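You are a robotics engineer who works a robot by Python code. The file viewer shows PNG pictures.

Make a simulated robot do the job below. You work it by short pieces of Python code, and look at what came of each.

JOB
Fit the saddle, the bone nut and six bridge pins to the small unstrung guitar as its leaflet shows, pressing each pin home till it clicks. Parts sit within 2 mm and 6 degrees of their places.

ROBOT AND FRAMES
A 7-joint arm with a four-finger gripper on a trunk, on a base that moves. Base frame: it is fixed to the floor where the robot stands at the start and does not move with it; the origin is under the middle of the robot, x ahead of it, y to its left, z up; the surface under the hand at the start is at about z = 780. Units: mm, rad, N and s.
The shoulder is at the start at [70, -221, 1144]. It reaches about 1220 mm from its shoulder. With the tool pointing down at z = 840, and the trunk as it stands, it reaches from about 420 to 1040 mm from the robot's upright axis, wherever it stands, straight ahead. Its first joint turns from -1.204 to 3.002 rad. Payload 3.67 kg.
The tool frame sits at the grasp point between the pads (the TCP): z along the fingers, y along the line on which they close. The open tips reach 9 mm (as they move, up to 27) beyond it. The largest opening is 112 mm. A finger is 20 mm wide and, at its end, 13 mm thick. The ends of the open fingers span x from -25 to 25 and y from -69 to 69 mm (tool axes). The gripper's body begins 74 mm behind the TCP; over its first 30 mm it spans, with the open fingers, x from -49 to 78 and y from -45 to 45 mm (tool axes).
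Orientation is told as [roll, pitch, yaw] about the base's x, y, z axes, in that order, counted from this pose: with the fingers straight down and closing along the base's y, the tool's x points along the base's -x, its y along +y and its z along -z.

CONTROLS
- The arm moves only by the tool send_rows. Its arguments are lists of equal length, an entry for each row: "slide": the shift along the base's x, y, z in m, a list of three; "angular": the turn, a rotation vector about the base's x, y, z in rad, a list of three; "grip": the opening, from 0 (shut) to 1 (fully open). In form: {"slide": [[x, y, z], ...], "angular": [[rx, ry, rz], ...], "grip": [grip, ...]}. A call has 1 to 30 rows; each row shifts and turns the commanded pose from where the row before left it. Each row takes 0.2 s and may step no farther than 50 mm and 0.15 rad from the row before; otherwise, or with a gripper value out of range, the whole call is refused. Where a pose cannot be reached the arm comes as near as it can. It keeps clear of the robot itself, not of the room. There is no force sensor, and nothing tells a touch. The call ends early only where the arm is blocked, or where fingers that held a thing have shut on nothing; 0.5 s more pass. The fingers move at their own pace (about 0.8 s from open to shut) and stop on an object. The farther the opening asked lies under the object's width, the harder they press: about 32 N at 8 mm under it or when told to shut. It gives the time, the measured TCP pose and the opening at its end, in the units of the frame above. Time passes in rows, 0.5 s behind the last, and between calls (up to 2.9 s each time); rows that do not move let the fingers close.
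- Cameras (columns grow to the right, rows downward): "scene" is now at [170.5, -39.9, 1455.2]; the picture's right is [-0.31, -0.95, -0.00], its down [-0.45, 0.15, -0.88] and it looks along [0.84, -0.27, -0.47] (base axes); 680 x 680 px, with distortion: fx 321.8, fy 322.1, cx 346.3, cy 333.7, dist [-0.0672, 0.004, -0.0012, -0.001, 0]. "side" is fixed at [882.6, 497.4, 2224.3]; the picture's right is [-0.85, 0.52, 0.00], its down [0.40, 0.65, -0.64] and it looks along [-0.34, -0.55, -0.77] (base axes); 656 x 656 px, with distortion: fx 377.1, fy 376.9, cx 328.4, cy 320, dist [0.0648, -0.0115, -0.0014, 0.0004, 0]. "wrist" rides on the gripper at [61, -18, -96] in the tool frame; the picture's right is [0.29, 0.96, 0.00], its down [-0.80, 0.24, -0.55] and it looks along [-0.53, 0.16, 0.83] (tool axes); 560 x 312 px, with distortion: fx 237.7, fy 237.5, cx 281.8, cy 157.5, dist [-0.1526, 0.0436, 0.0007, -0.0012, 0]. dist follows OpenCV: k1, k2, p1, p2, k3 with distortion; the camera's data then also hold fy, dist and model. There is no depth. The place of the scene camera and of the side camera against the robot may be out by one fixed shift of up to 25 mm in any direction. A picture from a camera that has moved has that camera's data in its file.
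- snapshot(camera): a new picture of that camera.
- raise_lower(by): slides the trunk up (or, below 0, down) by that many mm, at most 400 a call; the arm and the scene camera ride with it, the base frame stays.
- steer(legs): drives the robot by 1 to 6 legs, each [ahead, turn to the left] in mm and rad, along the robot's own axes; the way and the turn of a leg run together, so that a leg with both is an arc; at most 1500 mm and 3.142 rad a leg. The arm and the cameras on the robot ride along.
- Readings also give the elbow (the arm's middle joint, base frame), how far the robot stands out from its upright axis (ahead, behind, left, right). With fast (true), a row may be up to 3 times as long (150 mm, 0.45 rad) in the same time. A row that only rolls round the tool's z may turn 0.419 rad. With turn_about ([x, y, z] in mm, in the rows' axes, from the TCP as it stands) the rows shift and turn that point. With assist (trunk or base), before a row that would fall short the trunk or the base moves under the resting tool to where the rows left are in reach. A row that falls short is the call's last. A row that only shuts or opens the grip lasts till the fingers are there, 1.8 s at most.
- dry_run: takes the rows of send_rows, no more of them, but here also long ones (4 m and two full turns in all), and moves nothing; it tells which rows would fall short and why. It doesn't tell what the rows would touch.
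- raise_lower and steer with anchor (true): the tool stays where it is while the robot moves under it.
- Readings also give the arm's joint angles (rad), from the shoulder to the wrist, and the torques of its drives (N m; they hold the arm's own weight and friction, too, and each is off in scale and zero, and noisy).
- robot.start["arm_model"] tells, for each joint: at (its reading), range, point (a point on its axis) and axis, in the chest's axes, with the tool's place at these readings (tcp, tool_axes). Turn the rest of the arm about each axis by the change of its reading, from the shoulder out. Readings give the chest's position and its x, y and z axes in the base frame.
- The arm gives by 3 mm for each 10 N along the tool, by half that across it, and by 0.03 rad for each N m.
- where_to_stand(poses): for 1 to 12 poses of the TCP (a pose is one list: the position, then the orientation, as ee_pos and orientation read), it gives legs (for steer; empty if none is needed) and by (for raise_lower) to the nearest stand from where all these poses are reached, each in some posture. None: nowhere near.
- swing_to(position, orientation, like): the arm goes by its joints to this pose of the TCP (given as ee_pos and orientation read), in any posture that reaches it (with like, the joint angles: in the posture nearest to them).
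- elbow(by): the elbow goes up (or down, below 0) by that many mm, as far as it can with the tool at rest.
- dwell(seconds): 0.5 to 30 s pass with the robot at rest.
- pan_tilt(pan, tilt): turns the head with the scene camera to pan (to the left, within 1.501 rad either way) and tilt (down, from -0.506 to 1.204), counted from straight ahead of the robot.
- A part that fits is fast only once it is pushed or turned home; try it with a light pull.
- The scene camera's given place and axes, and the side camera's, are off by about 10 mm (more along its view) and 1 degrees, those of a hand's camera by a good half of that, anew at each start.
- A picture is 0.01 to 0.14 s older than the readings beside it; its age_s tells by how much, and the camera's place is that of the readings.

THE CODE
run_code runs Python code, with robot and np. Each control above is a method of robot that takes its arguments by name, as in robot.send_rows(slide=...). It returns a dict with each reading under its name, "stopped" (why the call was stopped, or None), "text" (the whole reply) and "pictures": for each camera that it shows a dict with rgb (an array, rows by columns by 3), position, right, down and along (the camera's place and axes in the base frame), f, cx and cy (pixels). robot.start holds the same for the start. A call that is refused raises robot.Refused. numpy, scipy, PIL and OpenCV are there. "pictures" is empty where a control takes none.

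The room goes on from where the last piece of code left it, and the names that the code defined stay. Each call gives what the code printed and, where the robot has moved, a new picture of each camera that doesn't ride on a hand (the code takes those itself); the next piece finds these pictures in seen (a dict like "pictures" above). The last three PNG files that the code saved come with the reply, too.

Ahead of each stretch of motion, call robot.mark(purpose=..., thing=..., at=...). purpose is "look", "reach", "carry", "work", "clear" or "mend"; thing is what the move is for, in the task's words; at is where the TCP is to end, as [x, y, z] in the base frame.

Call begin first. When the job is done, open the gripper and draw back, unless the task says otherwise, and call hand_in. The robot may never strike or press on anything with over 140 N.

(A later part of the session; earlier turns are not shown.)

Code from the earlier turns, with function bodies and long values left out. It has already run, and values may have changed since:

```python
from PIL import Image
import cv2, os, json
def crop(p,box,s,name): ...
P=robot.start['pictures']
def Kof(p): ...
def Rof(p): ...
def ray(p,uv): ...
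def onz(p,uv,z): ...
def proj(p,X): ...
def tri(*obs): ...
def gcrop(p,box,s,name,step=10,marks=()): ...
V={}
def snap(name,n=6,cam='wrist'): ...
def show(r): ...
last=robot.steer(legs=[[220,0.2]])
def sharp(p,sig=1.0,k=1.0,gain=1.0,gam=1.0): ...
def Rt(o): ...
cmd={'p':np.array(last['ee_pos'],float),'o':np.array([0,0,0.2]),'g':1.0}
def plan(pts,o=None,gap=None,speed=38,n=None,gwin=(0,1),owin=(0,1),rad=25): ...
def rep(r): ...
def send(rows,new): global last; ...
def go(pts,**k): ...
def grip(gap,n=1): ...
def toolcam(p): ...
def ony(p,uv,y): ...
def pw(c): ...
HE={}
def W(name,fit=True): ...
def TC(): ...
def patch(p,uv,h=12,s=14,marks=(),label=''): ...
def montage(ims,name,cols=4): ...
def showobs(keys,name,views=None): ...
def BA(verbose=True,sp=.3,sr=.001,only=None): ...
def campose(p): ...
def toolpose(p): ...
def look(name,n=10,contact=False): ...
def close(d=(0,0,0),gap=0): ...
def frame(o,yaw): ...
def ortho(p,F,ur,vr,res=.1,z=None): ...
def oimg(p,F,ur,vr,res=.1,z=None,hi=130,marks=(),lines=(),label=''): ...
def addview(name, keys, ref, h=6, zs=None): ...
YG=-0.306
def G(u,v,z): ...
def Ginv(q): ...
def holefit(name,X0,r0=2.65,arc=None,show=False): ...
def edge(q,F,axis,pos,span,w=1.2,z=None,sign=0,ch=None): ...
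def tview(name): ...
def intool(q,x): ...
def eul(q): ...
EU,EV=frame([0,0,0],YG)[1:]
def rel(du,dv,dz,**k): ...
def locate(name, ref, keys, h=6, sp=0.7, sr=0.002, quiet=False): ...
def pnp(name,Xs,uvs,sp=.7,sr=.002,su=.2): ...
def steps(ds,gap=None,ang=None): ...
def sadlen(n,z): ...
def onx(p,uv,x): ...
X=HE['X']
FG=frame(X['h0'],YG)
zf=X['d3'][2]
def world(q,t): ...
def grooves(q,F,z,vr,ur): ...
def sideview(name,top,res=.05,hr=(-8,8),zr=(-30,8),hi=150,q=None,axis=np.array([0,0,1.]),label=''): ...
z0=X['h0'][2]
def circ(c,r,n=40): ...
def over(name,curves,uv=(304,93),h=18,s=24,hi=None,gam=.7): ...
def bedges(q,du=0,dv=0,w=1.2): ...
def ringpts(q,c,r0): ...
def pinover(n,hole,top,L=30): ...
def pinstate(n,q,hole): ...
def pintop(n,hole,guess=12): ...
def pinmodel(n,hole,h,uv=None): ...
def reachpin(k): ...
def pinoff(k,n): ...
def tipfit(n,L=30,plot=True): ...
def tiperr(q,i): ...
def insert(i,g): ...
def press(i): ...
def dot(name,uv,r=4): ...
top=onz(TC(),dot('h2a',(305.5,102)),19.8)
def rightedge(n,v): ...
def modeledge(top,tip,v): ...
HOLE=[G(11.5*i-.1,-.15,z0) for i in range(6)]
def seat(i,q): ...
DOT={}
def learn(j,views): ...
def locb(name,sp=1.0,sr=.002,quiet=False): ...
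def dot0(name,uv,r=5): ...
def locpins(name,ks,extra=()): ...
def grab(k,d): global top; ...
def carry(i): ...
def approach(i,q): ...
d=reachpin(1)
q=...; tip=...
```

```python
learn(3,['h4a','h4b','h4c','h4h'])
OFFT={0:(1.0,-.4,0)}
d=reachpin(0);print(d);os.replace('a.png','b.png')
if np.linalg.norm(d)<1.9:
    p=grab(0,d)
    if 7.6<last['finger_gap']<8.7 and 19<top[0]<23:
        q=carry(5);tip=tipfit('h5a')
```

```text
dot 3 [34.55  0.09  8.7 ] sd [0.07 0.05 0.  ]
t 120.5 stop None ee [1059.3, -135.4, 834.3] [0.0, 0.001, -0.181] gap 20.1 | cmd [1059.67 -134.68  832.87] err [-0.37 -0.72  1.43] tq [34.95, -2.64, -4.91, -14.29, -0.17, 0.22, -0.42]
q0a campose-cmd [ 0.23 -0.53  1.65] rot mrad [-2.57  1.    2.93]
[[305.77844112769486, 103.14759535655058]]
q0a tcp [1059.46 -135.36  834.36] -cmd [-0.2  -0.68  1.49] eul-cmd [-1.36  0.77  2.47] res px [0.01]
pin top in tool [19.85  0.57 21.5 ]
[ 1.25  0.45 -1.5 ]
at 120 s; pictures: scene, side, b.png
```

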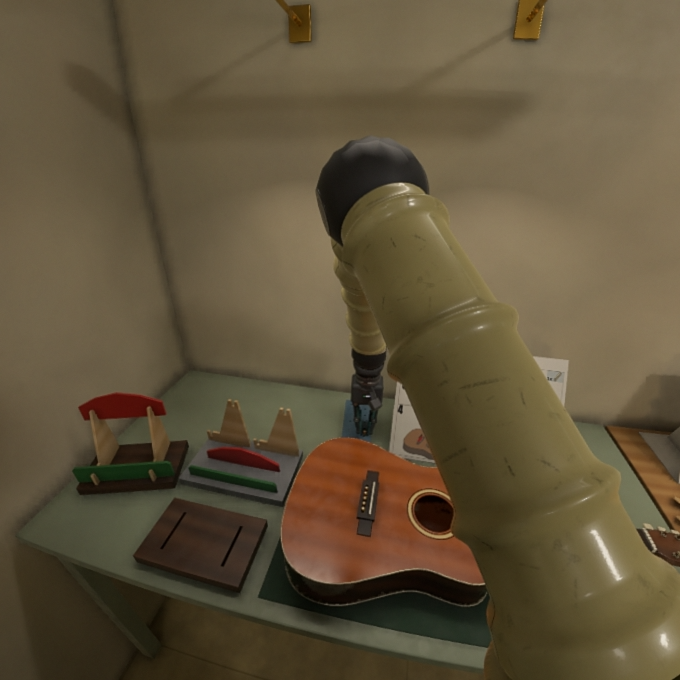

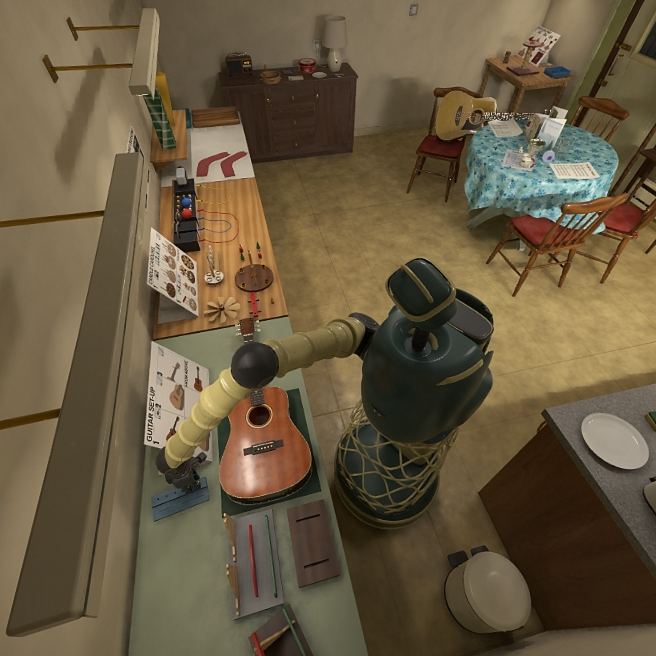

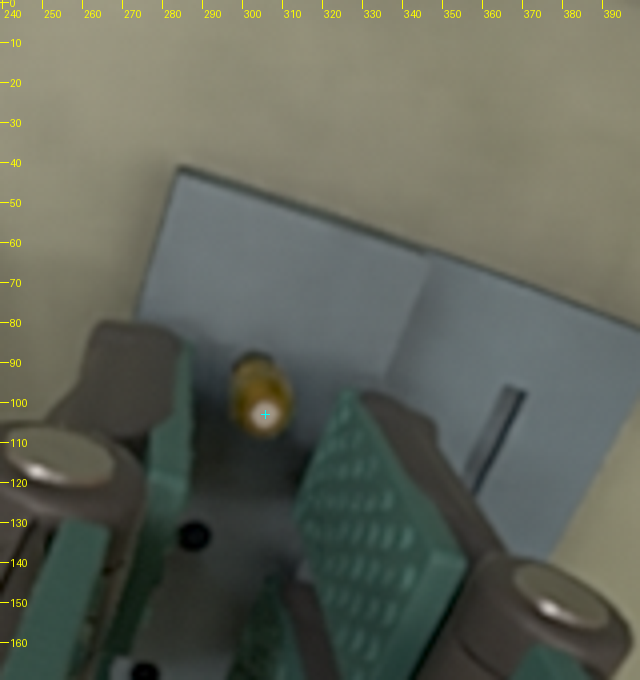

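```python
p=grab(0,d*[.9,1,1.1])
if 7.6<last['finger_gap']<8.7 and 19<top[0]<23:
    q=carry(5);tip=tipfit('h5a')
```

```text
t 121.1 stop None ee [1060.5, -134.1, 833.9] [0.0, 0.001, -0.181] gap 8.0 | cmd [1060.51 -134.34  831.62] err [-0.01  0.24  2.28] tq [35.07, -2.32, -4.7, -14.2, -0.16, 0.21, -0.36]
q0b campose-cmd [-0.55 -0.37  2.05] rot mrad [-2.61  0.15  4.53]
held top [21.71  0.06 19.8 ]
t 123.9 stop None ee [849.7, -105.3, 934.2] [0.001, 0.001, -0.31] gap 8.0 | cmd [ 849.25 -105.23  932.96] err [ 0.45 -0.07  1.24] tq [25.14, 2.86, -4.68, -12.11, -0.26, 0.08, -0.32]
h5a campose-cmd [ 1.66  0.23 -0.66] rot mrad [-0.19 -0.01 -1.24]
h5a tcp in G [84.1   0.92 58.15] -cmd [ 1.09 -0.28  0.15] eul-cmd [ 0.5   0.4  -3.05] edge [-0.12 -0.08] dots [2, 3] [-0.21  0.24  0.08 -0.13] ring 0.09
   dot [306.21 100.84] top in tool [21.61  0.03 19.8 ] top rel hole [ 5.08  1.17 38.36]
   pin top over bridge 9.23 (if on the hole axis; miss 0.27) [322.75  16.51]
   pin top over bridge 10.60 (if on the hole axis; miss 0.05) [315.87  37.46]
   pin top over bridge 9.39 (if on the hole axis; miss 0.32) [308.54  57.47]
dot 4 [46.32 -0.24  8.7 ] sd [0. 0. 0.]
hole [57.57 -0.21  0.  ] 2.785881212086724
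tip in tool [21.61  0.   49.8 ] rms 1.6816522512537841
at 124 s; pictures: scene, side, c.png, a.png
```

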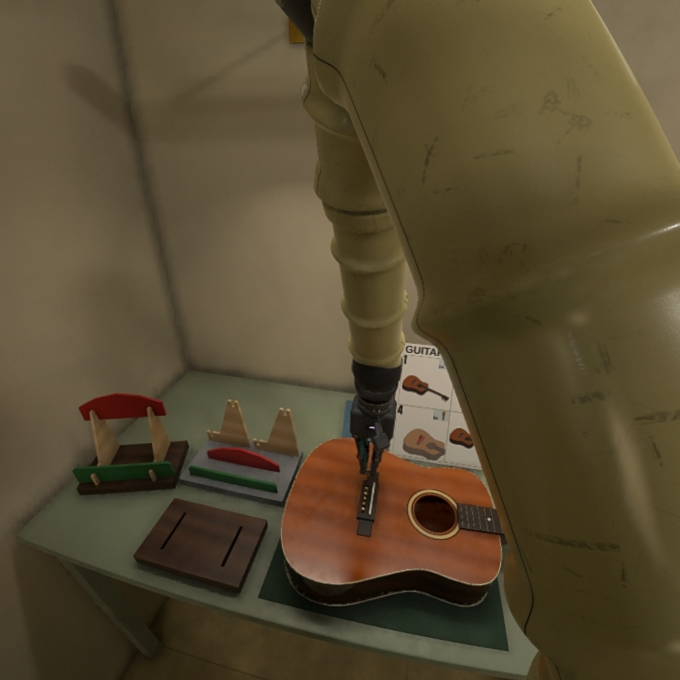

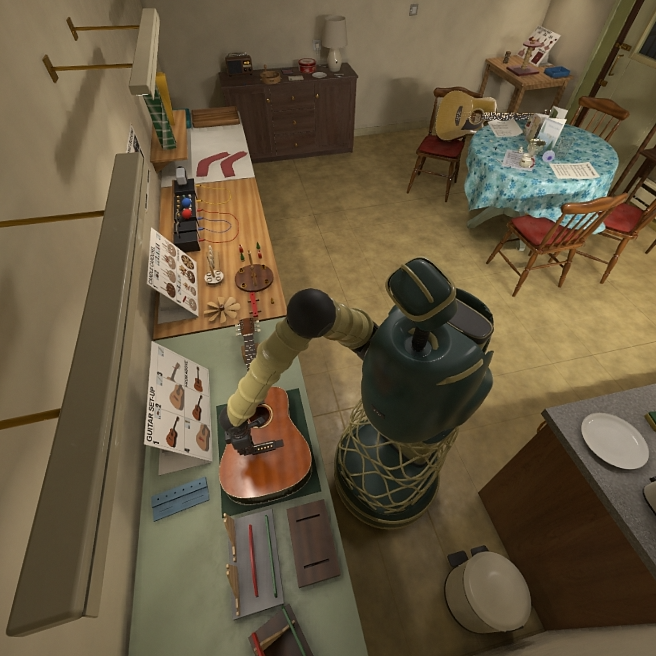

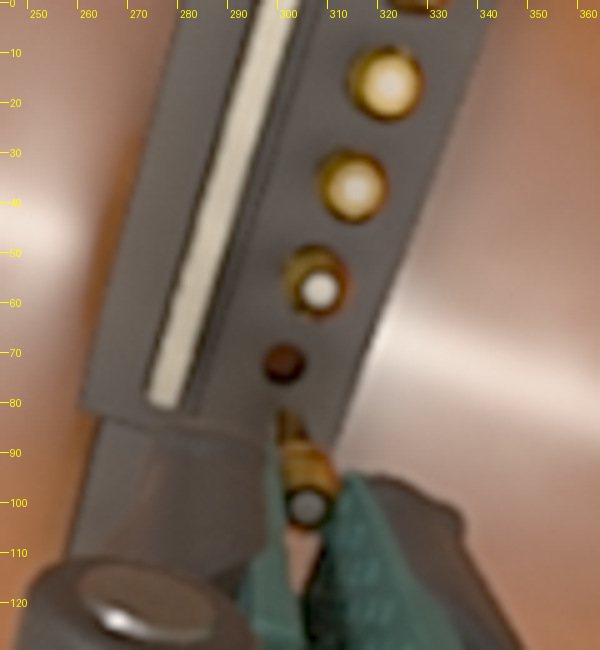

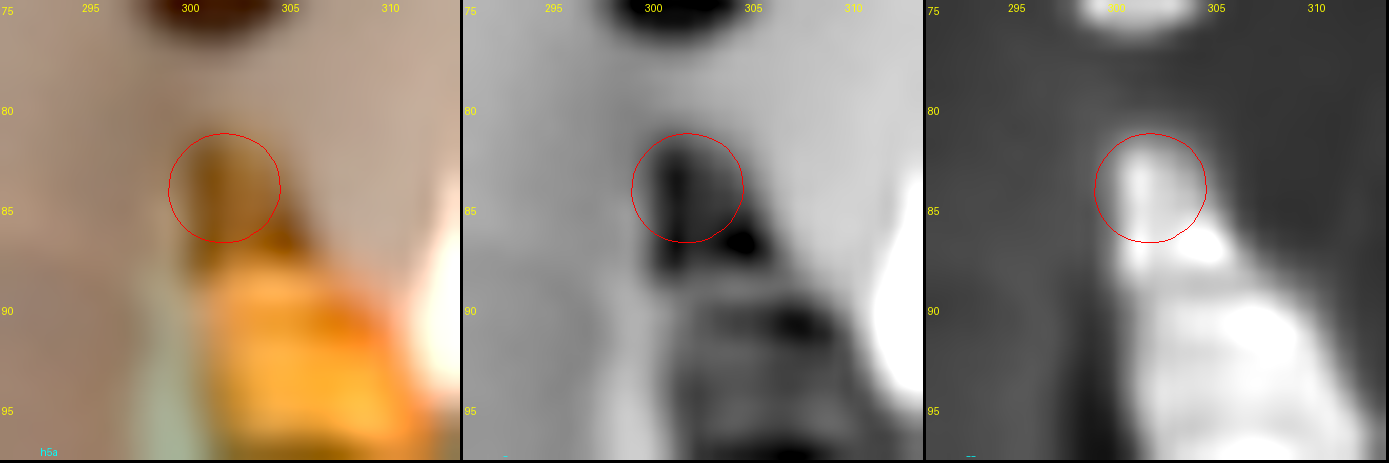

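```python
seat(5,q)
if 'h5h' in V:
    steps([(0,0,-2.5),(0,0,-2.5)])
    p=look('h5i',contact=True);q=locb('h5i')
    for n in('h5h','h5i'):print(n,'finger over pin at',Ginv(world(W(n),np.array([19.5,-3.5,26.4]))))
    for i in range(5):print(i,Ginv(world(W('h%dh'%i),np.array([19.5,-3.5,26.4]))))
```

```text
tip rel hole [4.9  1.23 8.36]
t 124.9 stop None ee [845.8, -104.2, 926.5] [0.001, 0.001, -0.31] gap 8.0 | cmd [ 844.91 -104.79  926.21] err [0.89 0.59 0.29] tq [24.64, 2.87, -4.29, -11.71, -0.16, 0.23, -0.35]
h5b campose-cmd [ 1.57  0.56 -0.03] rot mrad [ 1.5   0.33 -2.7 ]
h5b tcp in G [79.2   0.33 52.28] -cmd [0.46 0.02 1.04] eul-cmd [ 0.58  1.03 -3.29] edge [-0.11 -0.18] dots [2, 3, 4] [-0.03  0.22  0.12 -0.13 -0.2  -0.01] ring 0.17
   tip rel hole [-0.03  0.64  2.51]
t 126.0 stop None ee [844.8, -105.2, 920.0] [0.001, 0.001, -0.31] gap 8.0 | cmd [ 844.76 -105.35  919.9 ] err [0.04 0.15 0.1 ] tq [24.45, 3.4, -4.26, -11.58, -0.18, 0.19, -0.41]
h5c campose-cmd [ 1.36  0.96 -0.89] rot mrad [ 0.48 -0.07 -2.08]
h5c tcp in G [79.16  0.31 45.17] -cmd [0.4  0.57 0.23] eul-cmd [ 0.45  0.75 -3.1 ] edge [-0.16 -0.21] dots [2, 3, 4] [-0.09  0.12  0.52 -0.04 -0.16 -0.06] ring 0.05
   dot [306.25 100.85] top in tool [21.61  0.05 19.8 ] top rel hole [-0.03  0.64 25.39]
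   tip rel hole [-0.05  0.61 -4.61]
t 126.9 stop None ee [845.2, -106.0, 908.7] [0.007, 0.004, -0.31] gap 8.0 | cmd [ 844.7  -105.84  908.66] err [ 0.5  -0.16  0.04] tq [23.5, 1.78, -4.84, -8.53, -0.48, 0.34, -0.41]
h5d campose-cmd [ 0.58 -0.3   1.62] rot mrad [ 3.77  3.35 -3.1 ]
h5d tcp in G [79.09 -0.26 35.12] -cmd [0.23 0.49 1.42] eul-cmd [ 3.61  3.51 -4.7 ] edge [-0.17 -0.2 ] dots [2, 3, 4] [-0.07  0.17  0.25 -0.03 -0.14 -0.12] ring 0.03
   dot [306.37 100.81] top in tool [21.65  0.1  19.8 ] top rel hole [-0.2   0.23 15.4 ]
entered True
t 129.8 stop None ee [845.8, -100.4, 909.5] [-0.002, 0.005, -0.311] gap 0.0 | cmd [ 843.83 -100.79  902.16] err [1.97 0.39 7.34] tq [18.89, 4.07, -3.11, -5.98, -0.11, 0.25, -0.33]
h5h campose-cmd [0.2  1.11 8.2 ] rot mrad [-4.19  7.04 -4.3 ]
h5h tcp in G [76.63  4.   34.66] -cmd [0.13 0.2  7.46] eul-cmd [-4.61  5.52 -4.78] edge [0.04 0.36] dots [2, 3, 4] [ 0.03  0.19  0.22 -0.12 -0.22 -0.01] ring 0.15
pressed to 34.65531980951209
t 130.5 stop None ee [846.0, -100.5, 909.1] [-0.007, 0.013, -0.311] gap 0.0 | cmd [ 843.83 -100.79  897.16] err [ 2.17  0.29 11.94] tq [14.34, 4.56, -2.17, -2.93, -0.1, 0.61, -0.32]
h5i campose-cmd [ 0.29  0.96 12.34] rot mrad [-2.96 14.42 -3.81]
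h5i tcp in G [76.86  3.98 34.25] -cmd [ 0.36  0.18 12.05] eul-cmd [-7.47 12.53 -4.19] edge [0.   0.32] dots [2, 3, 4] [-0.02  0.29  0.33 -0.17 -0.08 -0.02] ring 0.12
h5h finger over pin at [56.96  0.47  8.38]
h5i finger over pin at [57.02  0.37  8.12]
0 [-0.94  0.29  8.68]
1 [11.65 -0.64  8.65]
2 [22.94 -0.26  8.43]
3 [34.67 -0.46  8.61]
4 [45.73  0.55  8.16]
at 131 s; pictures: scene, side, b.png, a.png, c.png
```

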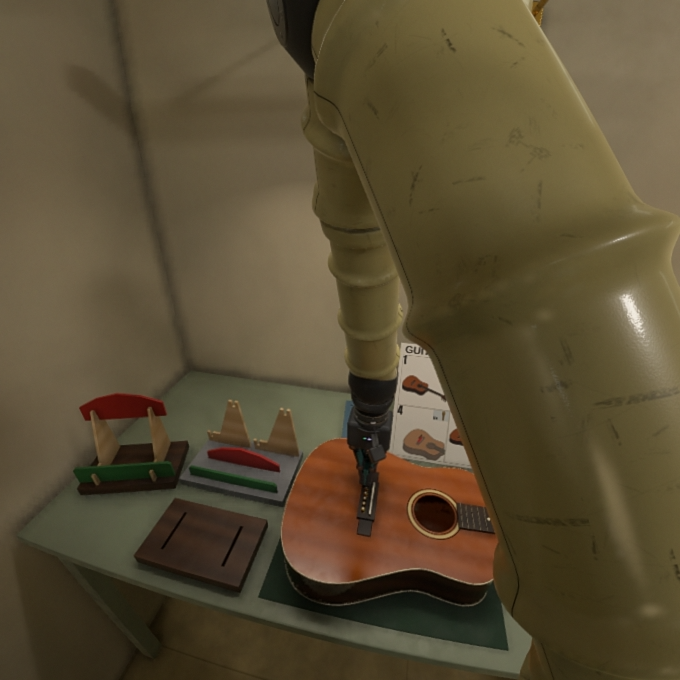

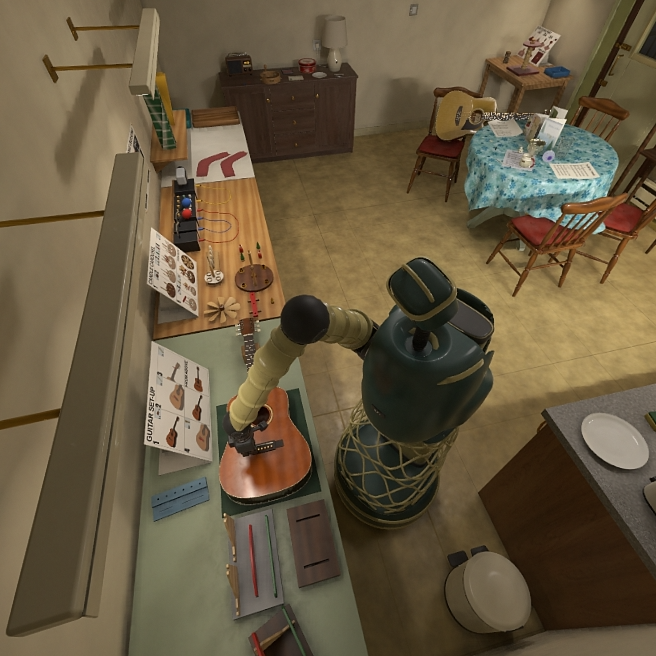

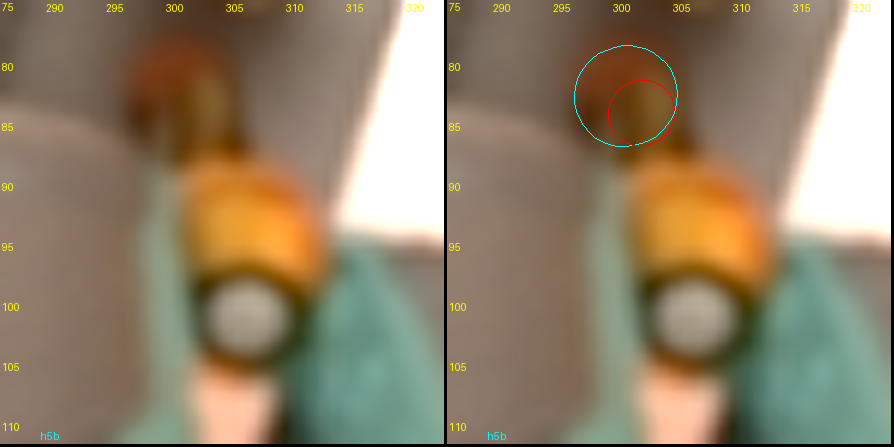

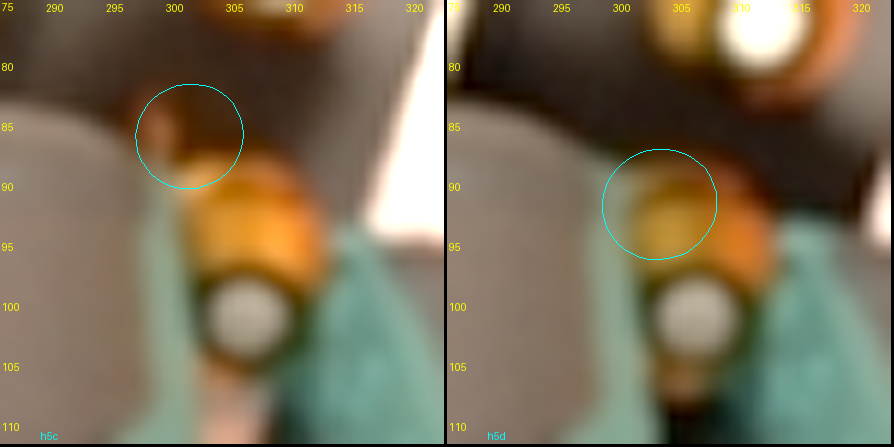

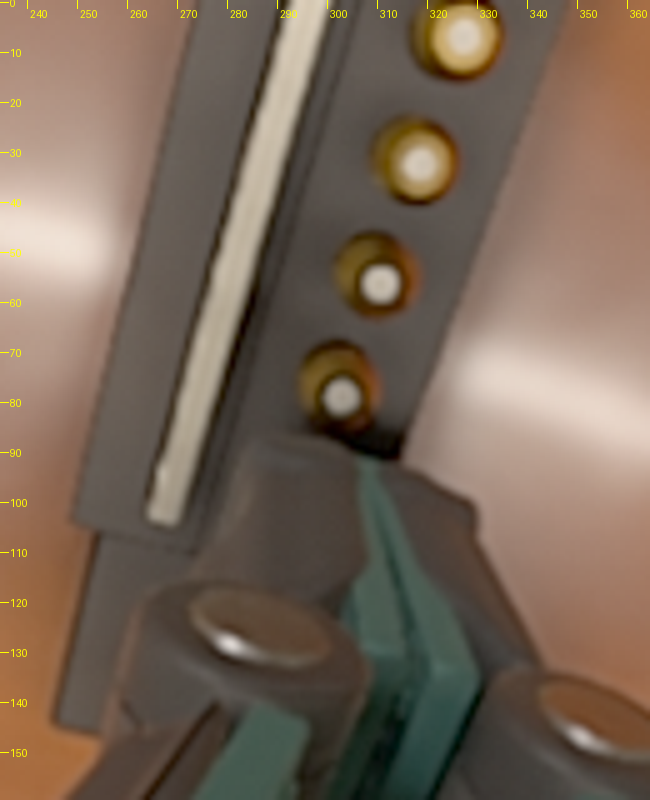

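```python
print('saddle far end',edge(W('h5a'),FG,'u',64.4,(-15,-13),z=z0+6.3,sign=-1,w=2),edge(W('h5a'),FG,'v',-12.3,(56,62),z=z0+6.3,sign=-1))
PH=0.785;U2,V2=frame([0,0,0],YG+PH)[1:];P5=G(57.5,-.1,z0)
tgt=P5+23.0*U2+[0,0,38.5]
robot.mark(purpose='work',thing='bridge pin',at=(P5+23*U2+[0,0,30]).tolist())
# rise, then turn about the pin while opening
c0=cmd['p'].copy();pts=[c0+[0,0,7],c0+[0,0,15]];angs=[0,0];gs=[0,0];N=7
for k in range(1,N+1):
    s=k/N;u_=frame([0,0,0],YG+PH*s)[1];off=(1-s)*(c0-(P5+23*EU))*[1,1,0]
    pts.append(P5+23*u_+off+[0,0,(41 if k<N-1 else 39.5 if k<N else 37.8)]);angs.append(PH/N);gs.append(0 if k<2 else 14/112)
pts=np.array([c0]+pts)
rows=dict(slide=(np.diff(pts,axis=0)/1000).tolist(),angular=[[0,0,a] for a in angs],grip=gs)
t_=robot.dry_run(**rows)['text'];print(t_)
if 'every row' in t_:
    send(rows,dict(p=pts[-1],o=np.array([0,0,YG+PH]),g=14/112))
    p=look('k1');q=W('k1');crop(p,(0,0,560,312),2,'a.png')
    gcrop(sharp(p,gam=.6),(255,10,405,150),6,'c.png',step=10,marks=proj(q,[DOT[j] for j in DOT]+[P5+[0,0,8.7],G(64.4,-12.2,z0+6.3)]))
```

```text
saddle far end 65.27 -12.29
every row is in reach
t 132.9 stop None ee [844.8, -88.9, 913.3] [0.002, 0.001, 0.481] gap 13.8 | cmd [844.95 -88.19 912.76] err [-0.15 -0.71  0.54] tq [24.85, 0.98, -2.65, -10.68, -0.27, 0.21, -0.38]
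k1 campose-cmd [ 0.81  0.1  -0.17] rot mrad [0.27 0.55 2.2 ]
at 133 s; pictures: scene, side, a.png, c.png
```

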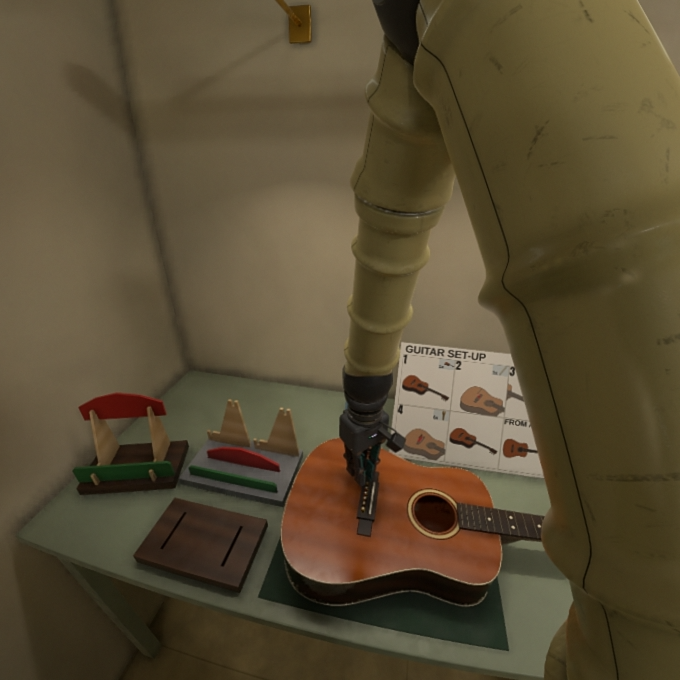

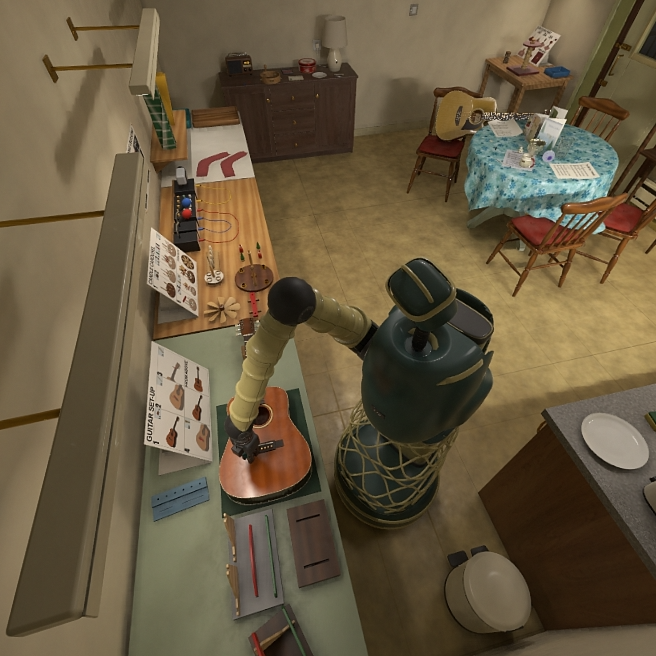

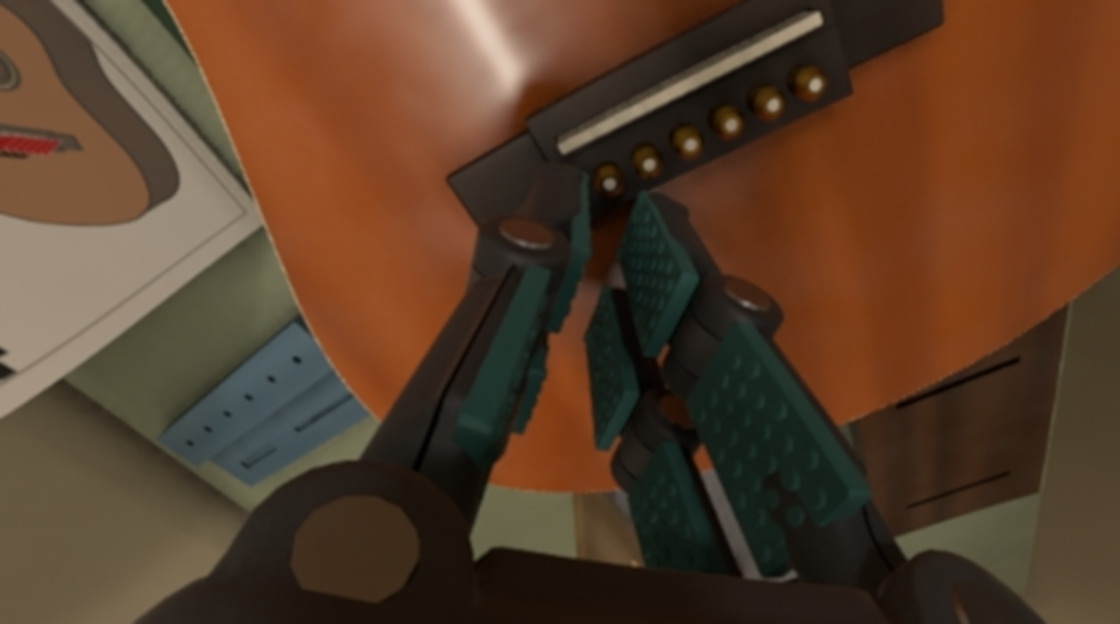

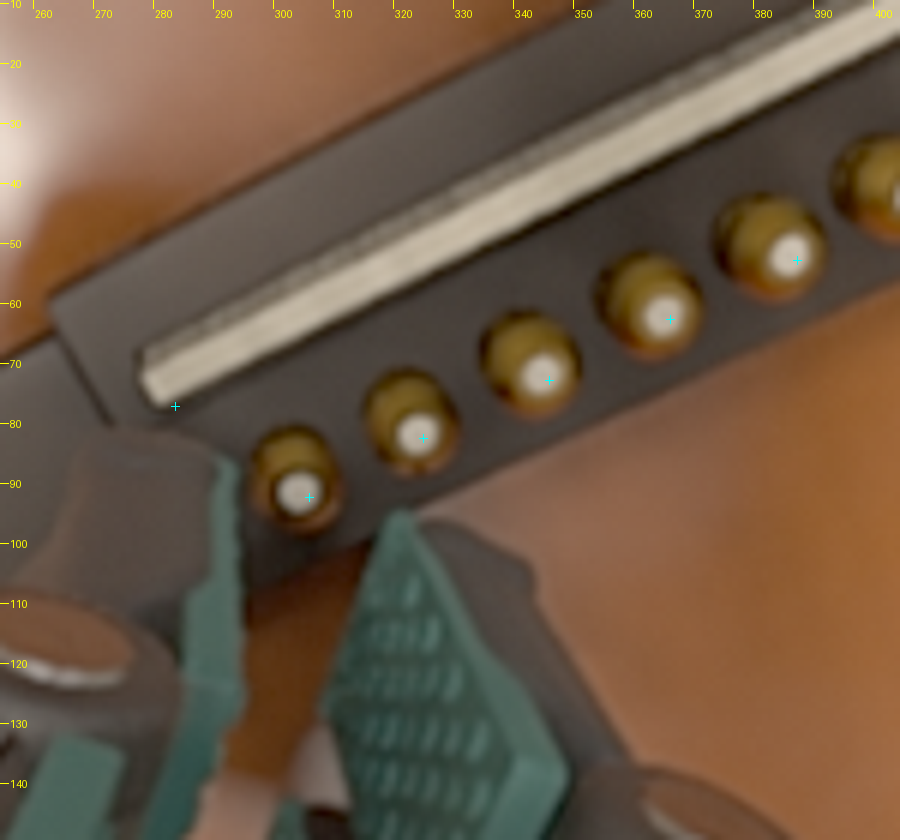

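```python
def lock(n,js=(0,1,2,3,4)):
    q=W(n,fit=False);return pnp(n,[DOT[j] for j in js],[dot(n,proj(q,DOT[j])[0],4) for j in js],sp=.9,sr=.0015,su=.15)
q=lock('k1');learn(5,['k1'])
t5=intool(q,DOT[5]);sc_=intool(q,onz(q,(281,77.3),z0+6.3));t4_=intool(q,DOT[4]);print('pin',t5,'saddle corner',sc_,'neighbour',t4_)
dx=23.2-t5[0];dy=t5[1]+.1;print(dx,dy,'clear',sc_[0]+dx-25,t4_[0]-4+dx-25)
if min(sc_[0]+dx-25,t4_[0]-4+dx-25)>1:
    dd=dx*U2+dy*V2;dd=(dd@EU,dd@EV);dz=z0+29.3-cmd['p'][2]
    steps([(dd[0],dd[1],-1.2),(0,0,(dz+1.2)*.55),(0,0,(dz+1.2)*.45)])
    p=look('k2',contact=True);q=lock('k2');t5=intool(q,DOT[5]);print('pin',t5)
    gcrop(sharp(p,gam=.6),(255,10,405,150),5,'c.png',step=10)
```

```text
k1 tcp [845.03 -87.99 913.66] -cmd [0.08 0.2  0.9 ] eul-cmd [1.02 0.64 1.22] res px [0.09 0.2  0.14 0.19 0.13]
dot 5 [57.85 -0.29  8.7 ] sd [0. 0. 0.]
pin [23.03 -0.53 30.02] saddle corner [ 26.18 -14.43  32.41] neighbour [31.14  7.67 30.03]
0.17310453975518314 -0.4260773587268424 clear 1.352549579409846 2.317666659126175
t 133.9 stop None ee [846.1, -89.2, 905.2] [0.001, 0.0, 0.476] gap 13.8 | cmd [845.3  -88.49 904.26] err [ 0.8  -0.71  0.94] tq [25.91, 0.4, -2.29, -10.71, -0.17, 0.2, -0.35]
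k2 campose-cmd [ 0.21 -1.18  0.36] rot mrad [ 1.11  2.73 -1.28]
k2 tcp [845.46 -89.46 904.88] -cmd [ 0.17 -0.97  0.62] eul-cmd [ 1.68  1.01 -2.21] res px [0.09 0.1  0.2  0.2  0.23]
pin [22.73  0.9  21.24]
at 134 s; pictures: scene, side, c.png
```

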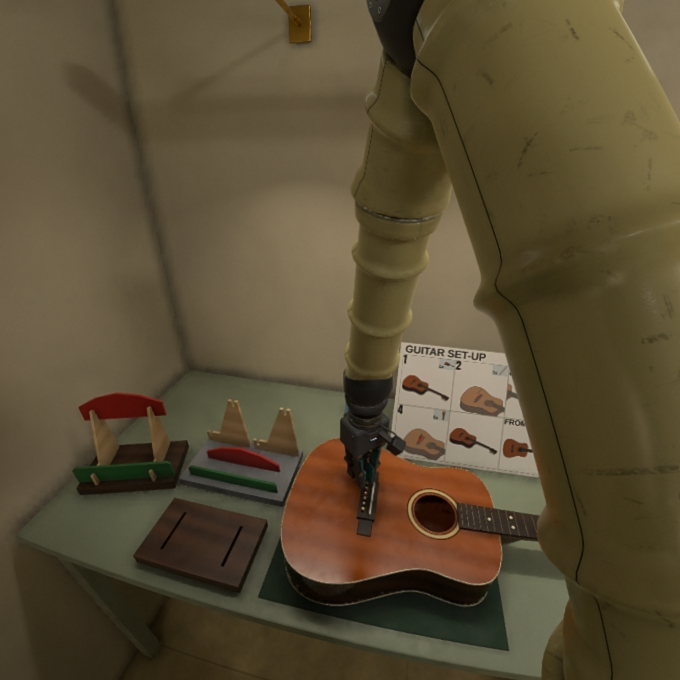

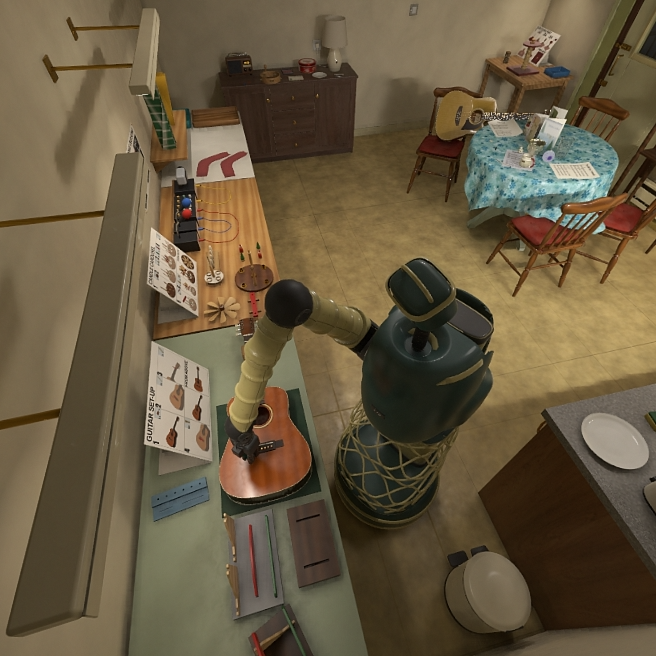

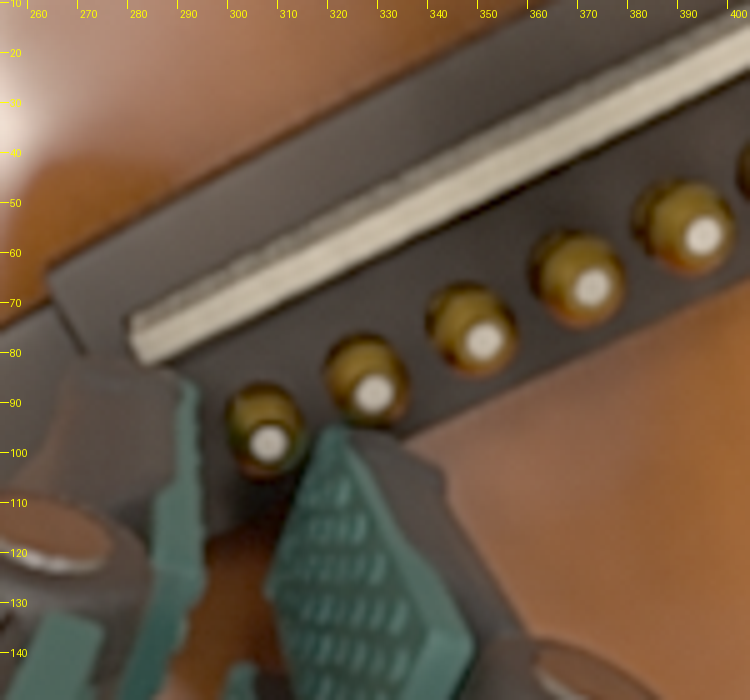

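```python
close(.7*V2+.3*U2)
p=look('k3',contact=True);q=lock('k3');print('pin dot',dot('k3',(307,99)))
steps([(0,0,1.3),(0,0,1.4)])
p=look('k4',contact=True);q=lock('k4');print('pin dot',dot('k4',(307,99)))
for n in('k3','k4'):print(n,[np.round(dot(n,proj(W(n),DOT[j])[0],3),2).tolist() for j in(0,2,4)])
montage([Image.fromarray(sharp(V[n],gam=.6)).crop((255,20,445,130)).resize((760,440),Image.BICUBIC) for n in('k3','k4')],'c.png')
```

```text
t 134.6 stop None ee [845.0, -87.5, 904.7] [0.001, 0.0, 0.476] gap 8.0 | cmd [845.24 -87.73 904.26] err [-0.24  0.23  0.44] tq [25.69, -0.45, -2.07, -10.47, -0.15, 0.03, -0.33]
k3 campose-cmd [ 1.19 -1.26  1.26] rot mrad [-0.32 -0.85  1.39]
k3 tcp [844.86 -88.58 904.57] -cmd [-0.39 -0.85  0.3 ] eul-cmd [ 0.25 -0.21 -1.07] res px [0.11 0.14 0.18 0.35 0.28]
pin dot (306.7251555565157, 98.19756427218286)
t 135.3 stop None ee [846.7, -88.8, 905.5] [0.001, -0.002, 0.476] gap 8.0 | cmd [845.24 -87.73 906.96] err [ 1.46 -1.07 -1.46] tq [27.13, -0.47, -2.36, -13.29, -0.18, 0.23, -0.43]
k4 campose-cmd [ 2.4  -1.5  -1.56] rot mrad [ 1.02 -1.22 -0.3 ]
k4 tcp [845.12 -88.7  905.14] -cmd [-0.12 -0.98 -1.83] eul-cmd [ 0.72 -1.75 -1.89] res px [0.01 0.03 0.08 0.22 0.14]
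pin dot (306.6764826560033, 98.18149618504324)
k3 [[416.38, 45.62], [371.39, 66.84], [327.59, 88.08]]
k4 [[415.83, 45.61], [371.12, 66.73], [327.45, 87.73]]
at 135 s; pictures: scene, side, c.png
```

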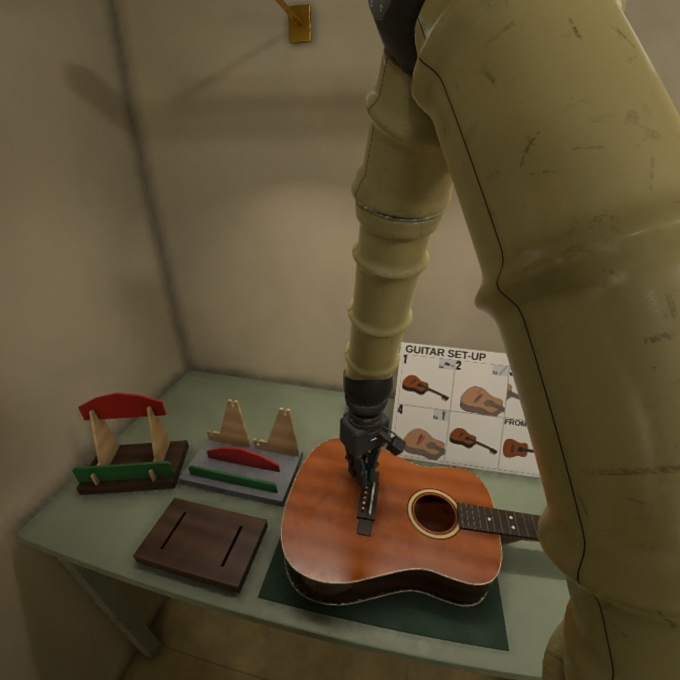

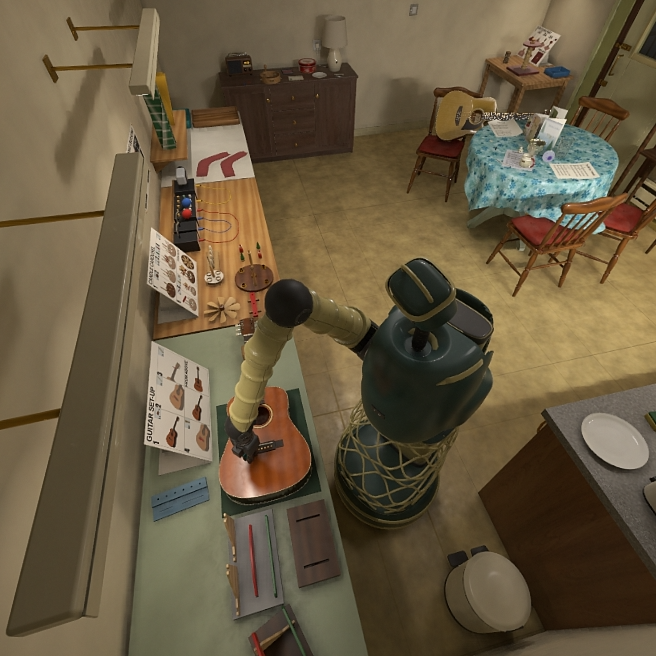

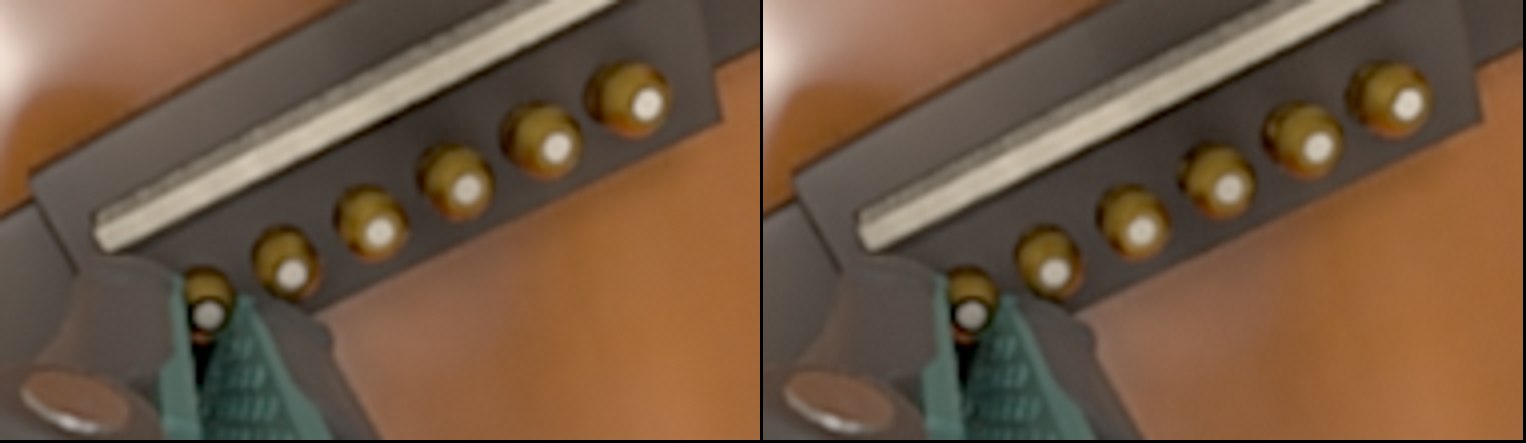

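```python
steps([(0,0,-3),(0,0,-3.3)])
robot.mark(purpose='clear',thing='bridge pin',at=(cmd['p']+[0,0,27]).tolist())
steps([(0,0,3.4),(0,0,0),(0,0,4),(0,0,9),(0,0,11)],gap=[0,14,14,14,14])
p=look('k5');q=lock('k5')
gcrop(sharp(p,gam=.6),(240,0,450,130),5,'c.png',step=10)
# pin heights by triangulation between the two hand directions
for j,vs in {0:['h1a','h2b','h2h'],1:['h2a','h2b','h3h'],2:['h3a','h3b','h4h'],3:['h4a','h4b','h5h'],4:['h5a','h5b','h5h']}.items():
    obs=[(W(n),dot(n,proj(W(n),DOT[j])[0],3)) for n in vs+['k1','k2','k5']];print(j,Ginv(tri(*obs)[0]))
print('pin 5 before/after pull',Ginv(DOT[5]),Ginv(onz(q,dot('k5',proj(q,DOT[5])[0],3),z0+8.7)))
montage([oimg(q,FG,(-18,75),(-28,14),.08,z=z0+6.5,hi=170)],'b.png')
for pos,yaw in(([660,-470,1050],-.3),([650,-500,1030],-.3),([640,-450,1080],0)):
    R=Rt([0,0,yaw]);c=np.array(pos)+R@HE['C'];print(pos,yaw,pw((np.array([G(8,-537,877),G(51,-537,877),G(29,0,880)])-c)@(R@HE['RC'])).round().tolist())
```

```text
t 136.0 stop None ee [847.9, -88.4, 903.6] [-0.001, 0.002, 0.48] gap 8.0 | cmd [845.24 -87.73 900.66] err [ 2.66 -0.67  2.94] tq [22.14, 0.91, -1.79, -7.58, 0.02, -0.11, -0.33]
t 137.7 stop None ee [846.4, -89.4, 929.8] [0.0, 0.002, 0.48] gap 13.5 | cmd [845.24 -87.73 928.06] err [ 1.16 -1.67  1.74] tq [24.47, 0.6, -2.46, -12.02, -0.13, 0.08, -0.34]
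k5 campose-cmd [ 0.88 -1.66  0.42] rot mrad [-2.81 -0.07 -0.12]
k5 tcp [844.24 -89.15 929.18] -cmd [-1.   -1.42  1.12] eul-cmd [-0.82  1.2   0.68] res px [0.25 0.05 0.12 0.22 0.08]
0 [-0.01 -0.06  8.66]
1 [11.66  0.06  8.69]
2 [23.25 -0.1   8.83]
3 [34.6   0.09  8.46]
4 [46.32 -0.15  8.66]
pin 5 before/after pull [57.85 -0.29  8.7 ] [57.7  -0.24  8.7 ]
[660, -470, 1050] -0.3 [[168.0, 34.0], [165.0, 72.0], [526.0, 169.0]]
[650, -500, 1030] -0.3 [[190.0, 44.0], [185.0, 85.0], [553.0, 181.0]]
[640, -450, 1080] 0 [[169.0, 11.0], [156.0, 45.0], [442.0, 211.0]]
at 138 s; pictures: scene, side, c.png, b.png
```

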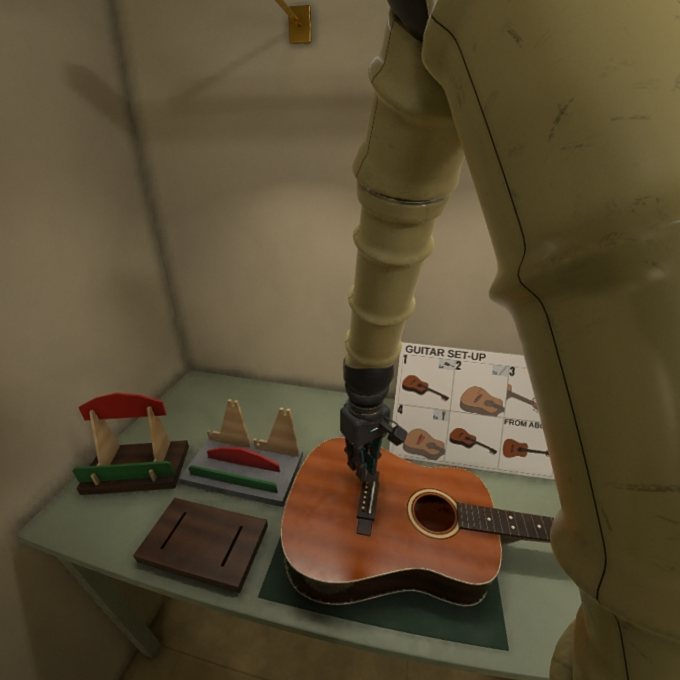

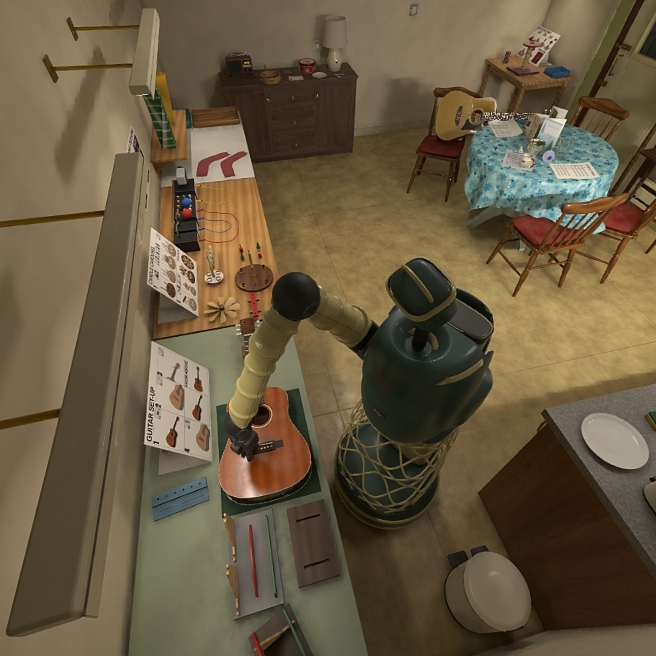

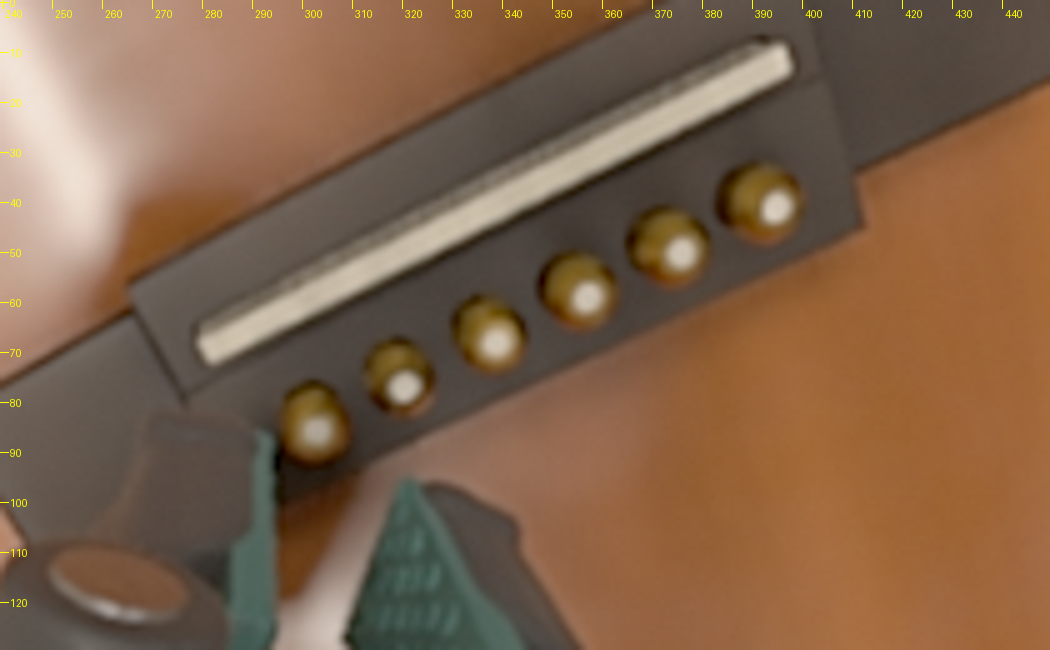

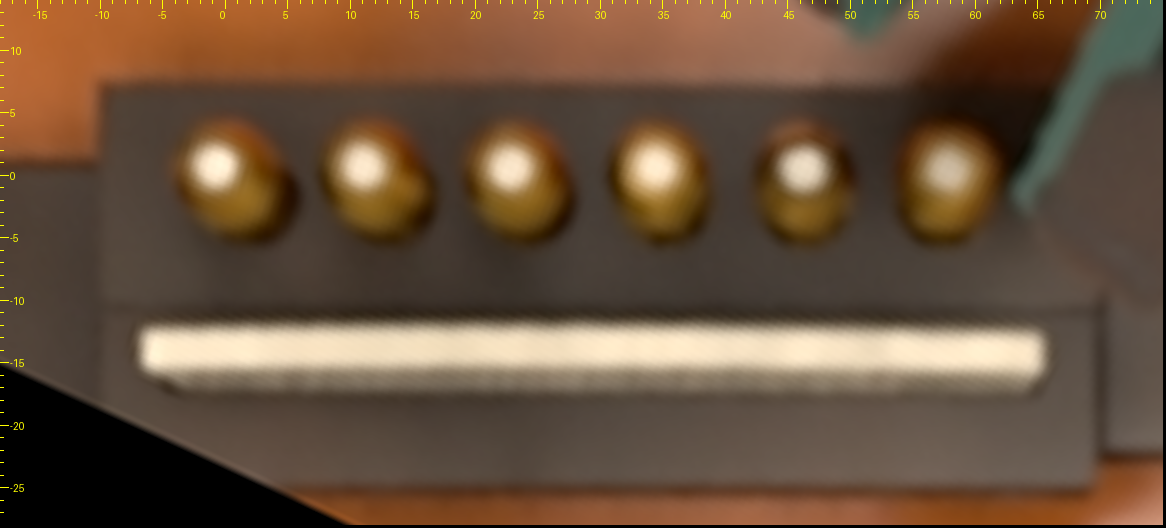

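```python
fin=np.array([630,-540,1060.])
robot.mark(purpose='clear',thing='guitar',at=fin.tolist())
rows,new=plan([cmd['p']+[-15,-15,70],fin],o=[0,0,-.15],gap=112,gwin=(.08,.6),owin=(.05,.95),speed=40,rad=40)
t_=robot.dry_run(**rows)['text'];print(t_)
if 'every row' in t_:
    send(rows,new);p=look('end',contact=True)
    q=W('end');ks=['d3','d5','d7','d9'];q=pnp('end',[X[k] for k in ks],[dot0('end',proj(q,X[k])[0],5) for k in ks],sp=1.5)
    crop(p,(0,0,560,312),2,'a.png')
    montage([oimg(W(n),FG,(-5,65),(-555,-495),.12,z=zf+2.7,hi=200,label=n) for n in('s7','end')],'b.png',2)
    print(edge(q,FG,'u',8,(-539,-535),z=zf+2.7,sign=1,w=3,ch=0),edge(q,FG,'u',50.5,(-539,-535),z=zf+2.7,sign=-1,w=3,ch=0),grooves(q,FG,zf+2.7,(-538.5,-535.5),(9,51)))
    s2=snap('scene2',cam='scene');sd2=snap('side2',cam='side')
    montage([Image.fromarray(a['rgb']).crop((125,290,365,656)).resize((480,732),Image.BICUBIC) for a in(P['side'],sd2)],'c.png')
```

```text
every row is in reach
t 141.7 stop None ee [631.3, -541.3, 1061.3] [0.001, -0.004, -0.153] gap 112.1 | cmd [ 630. -540. 1060.] err [ 1.3 -1.3  1.3] tq [12.45, -27.7, -4.67, -16.55, -0.21, 0.08, -0.33]
end campose-cmd [ 0.92 -1.11  1.14] rot mrad [ 0.53 -0.63  0.1 ]
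end tcp [ 631.58 -541.72 1063.93] -cmd [ 1.58 -1.72  3.93] eul-cmd [ 1.41 -2.62 -1.4 ] res px [0.1  0.25 0.13 2.  ]
5.84 49.88 [11.2, 18.35, 25.6, 32.7, 39.55, 46.3]
at 142 s; pictures: scene, side, a.png, b.png, c.png
```

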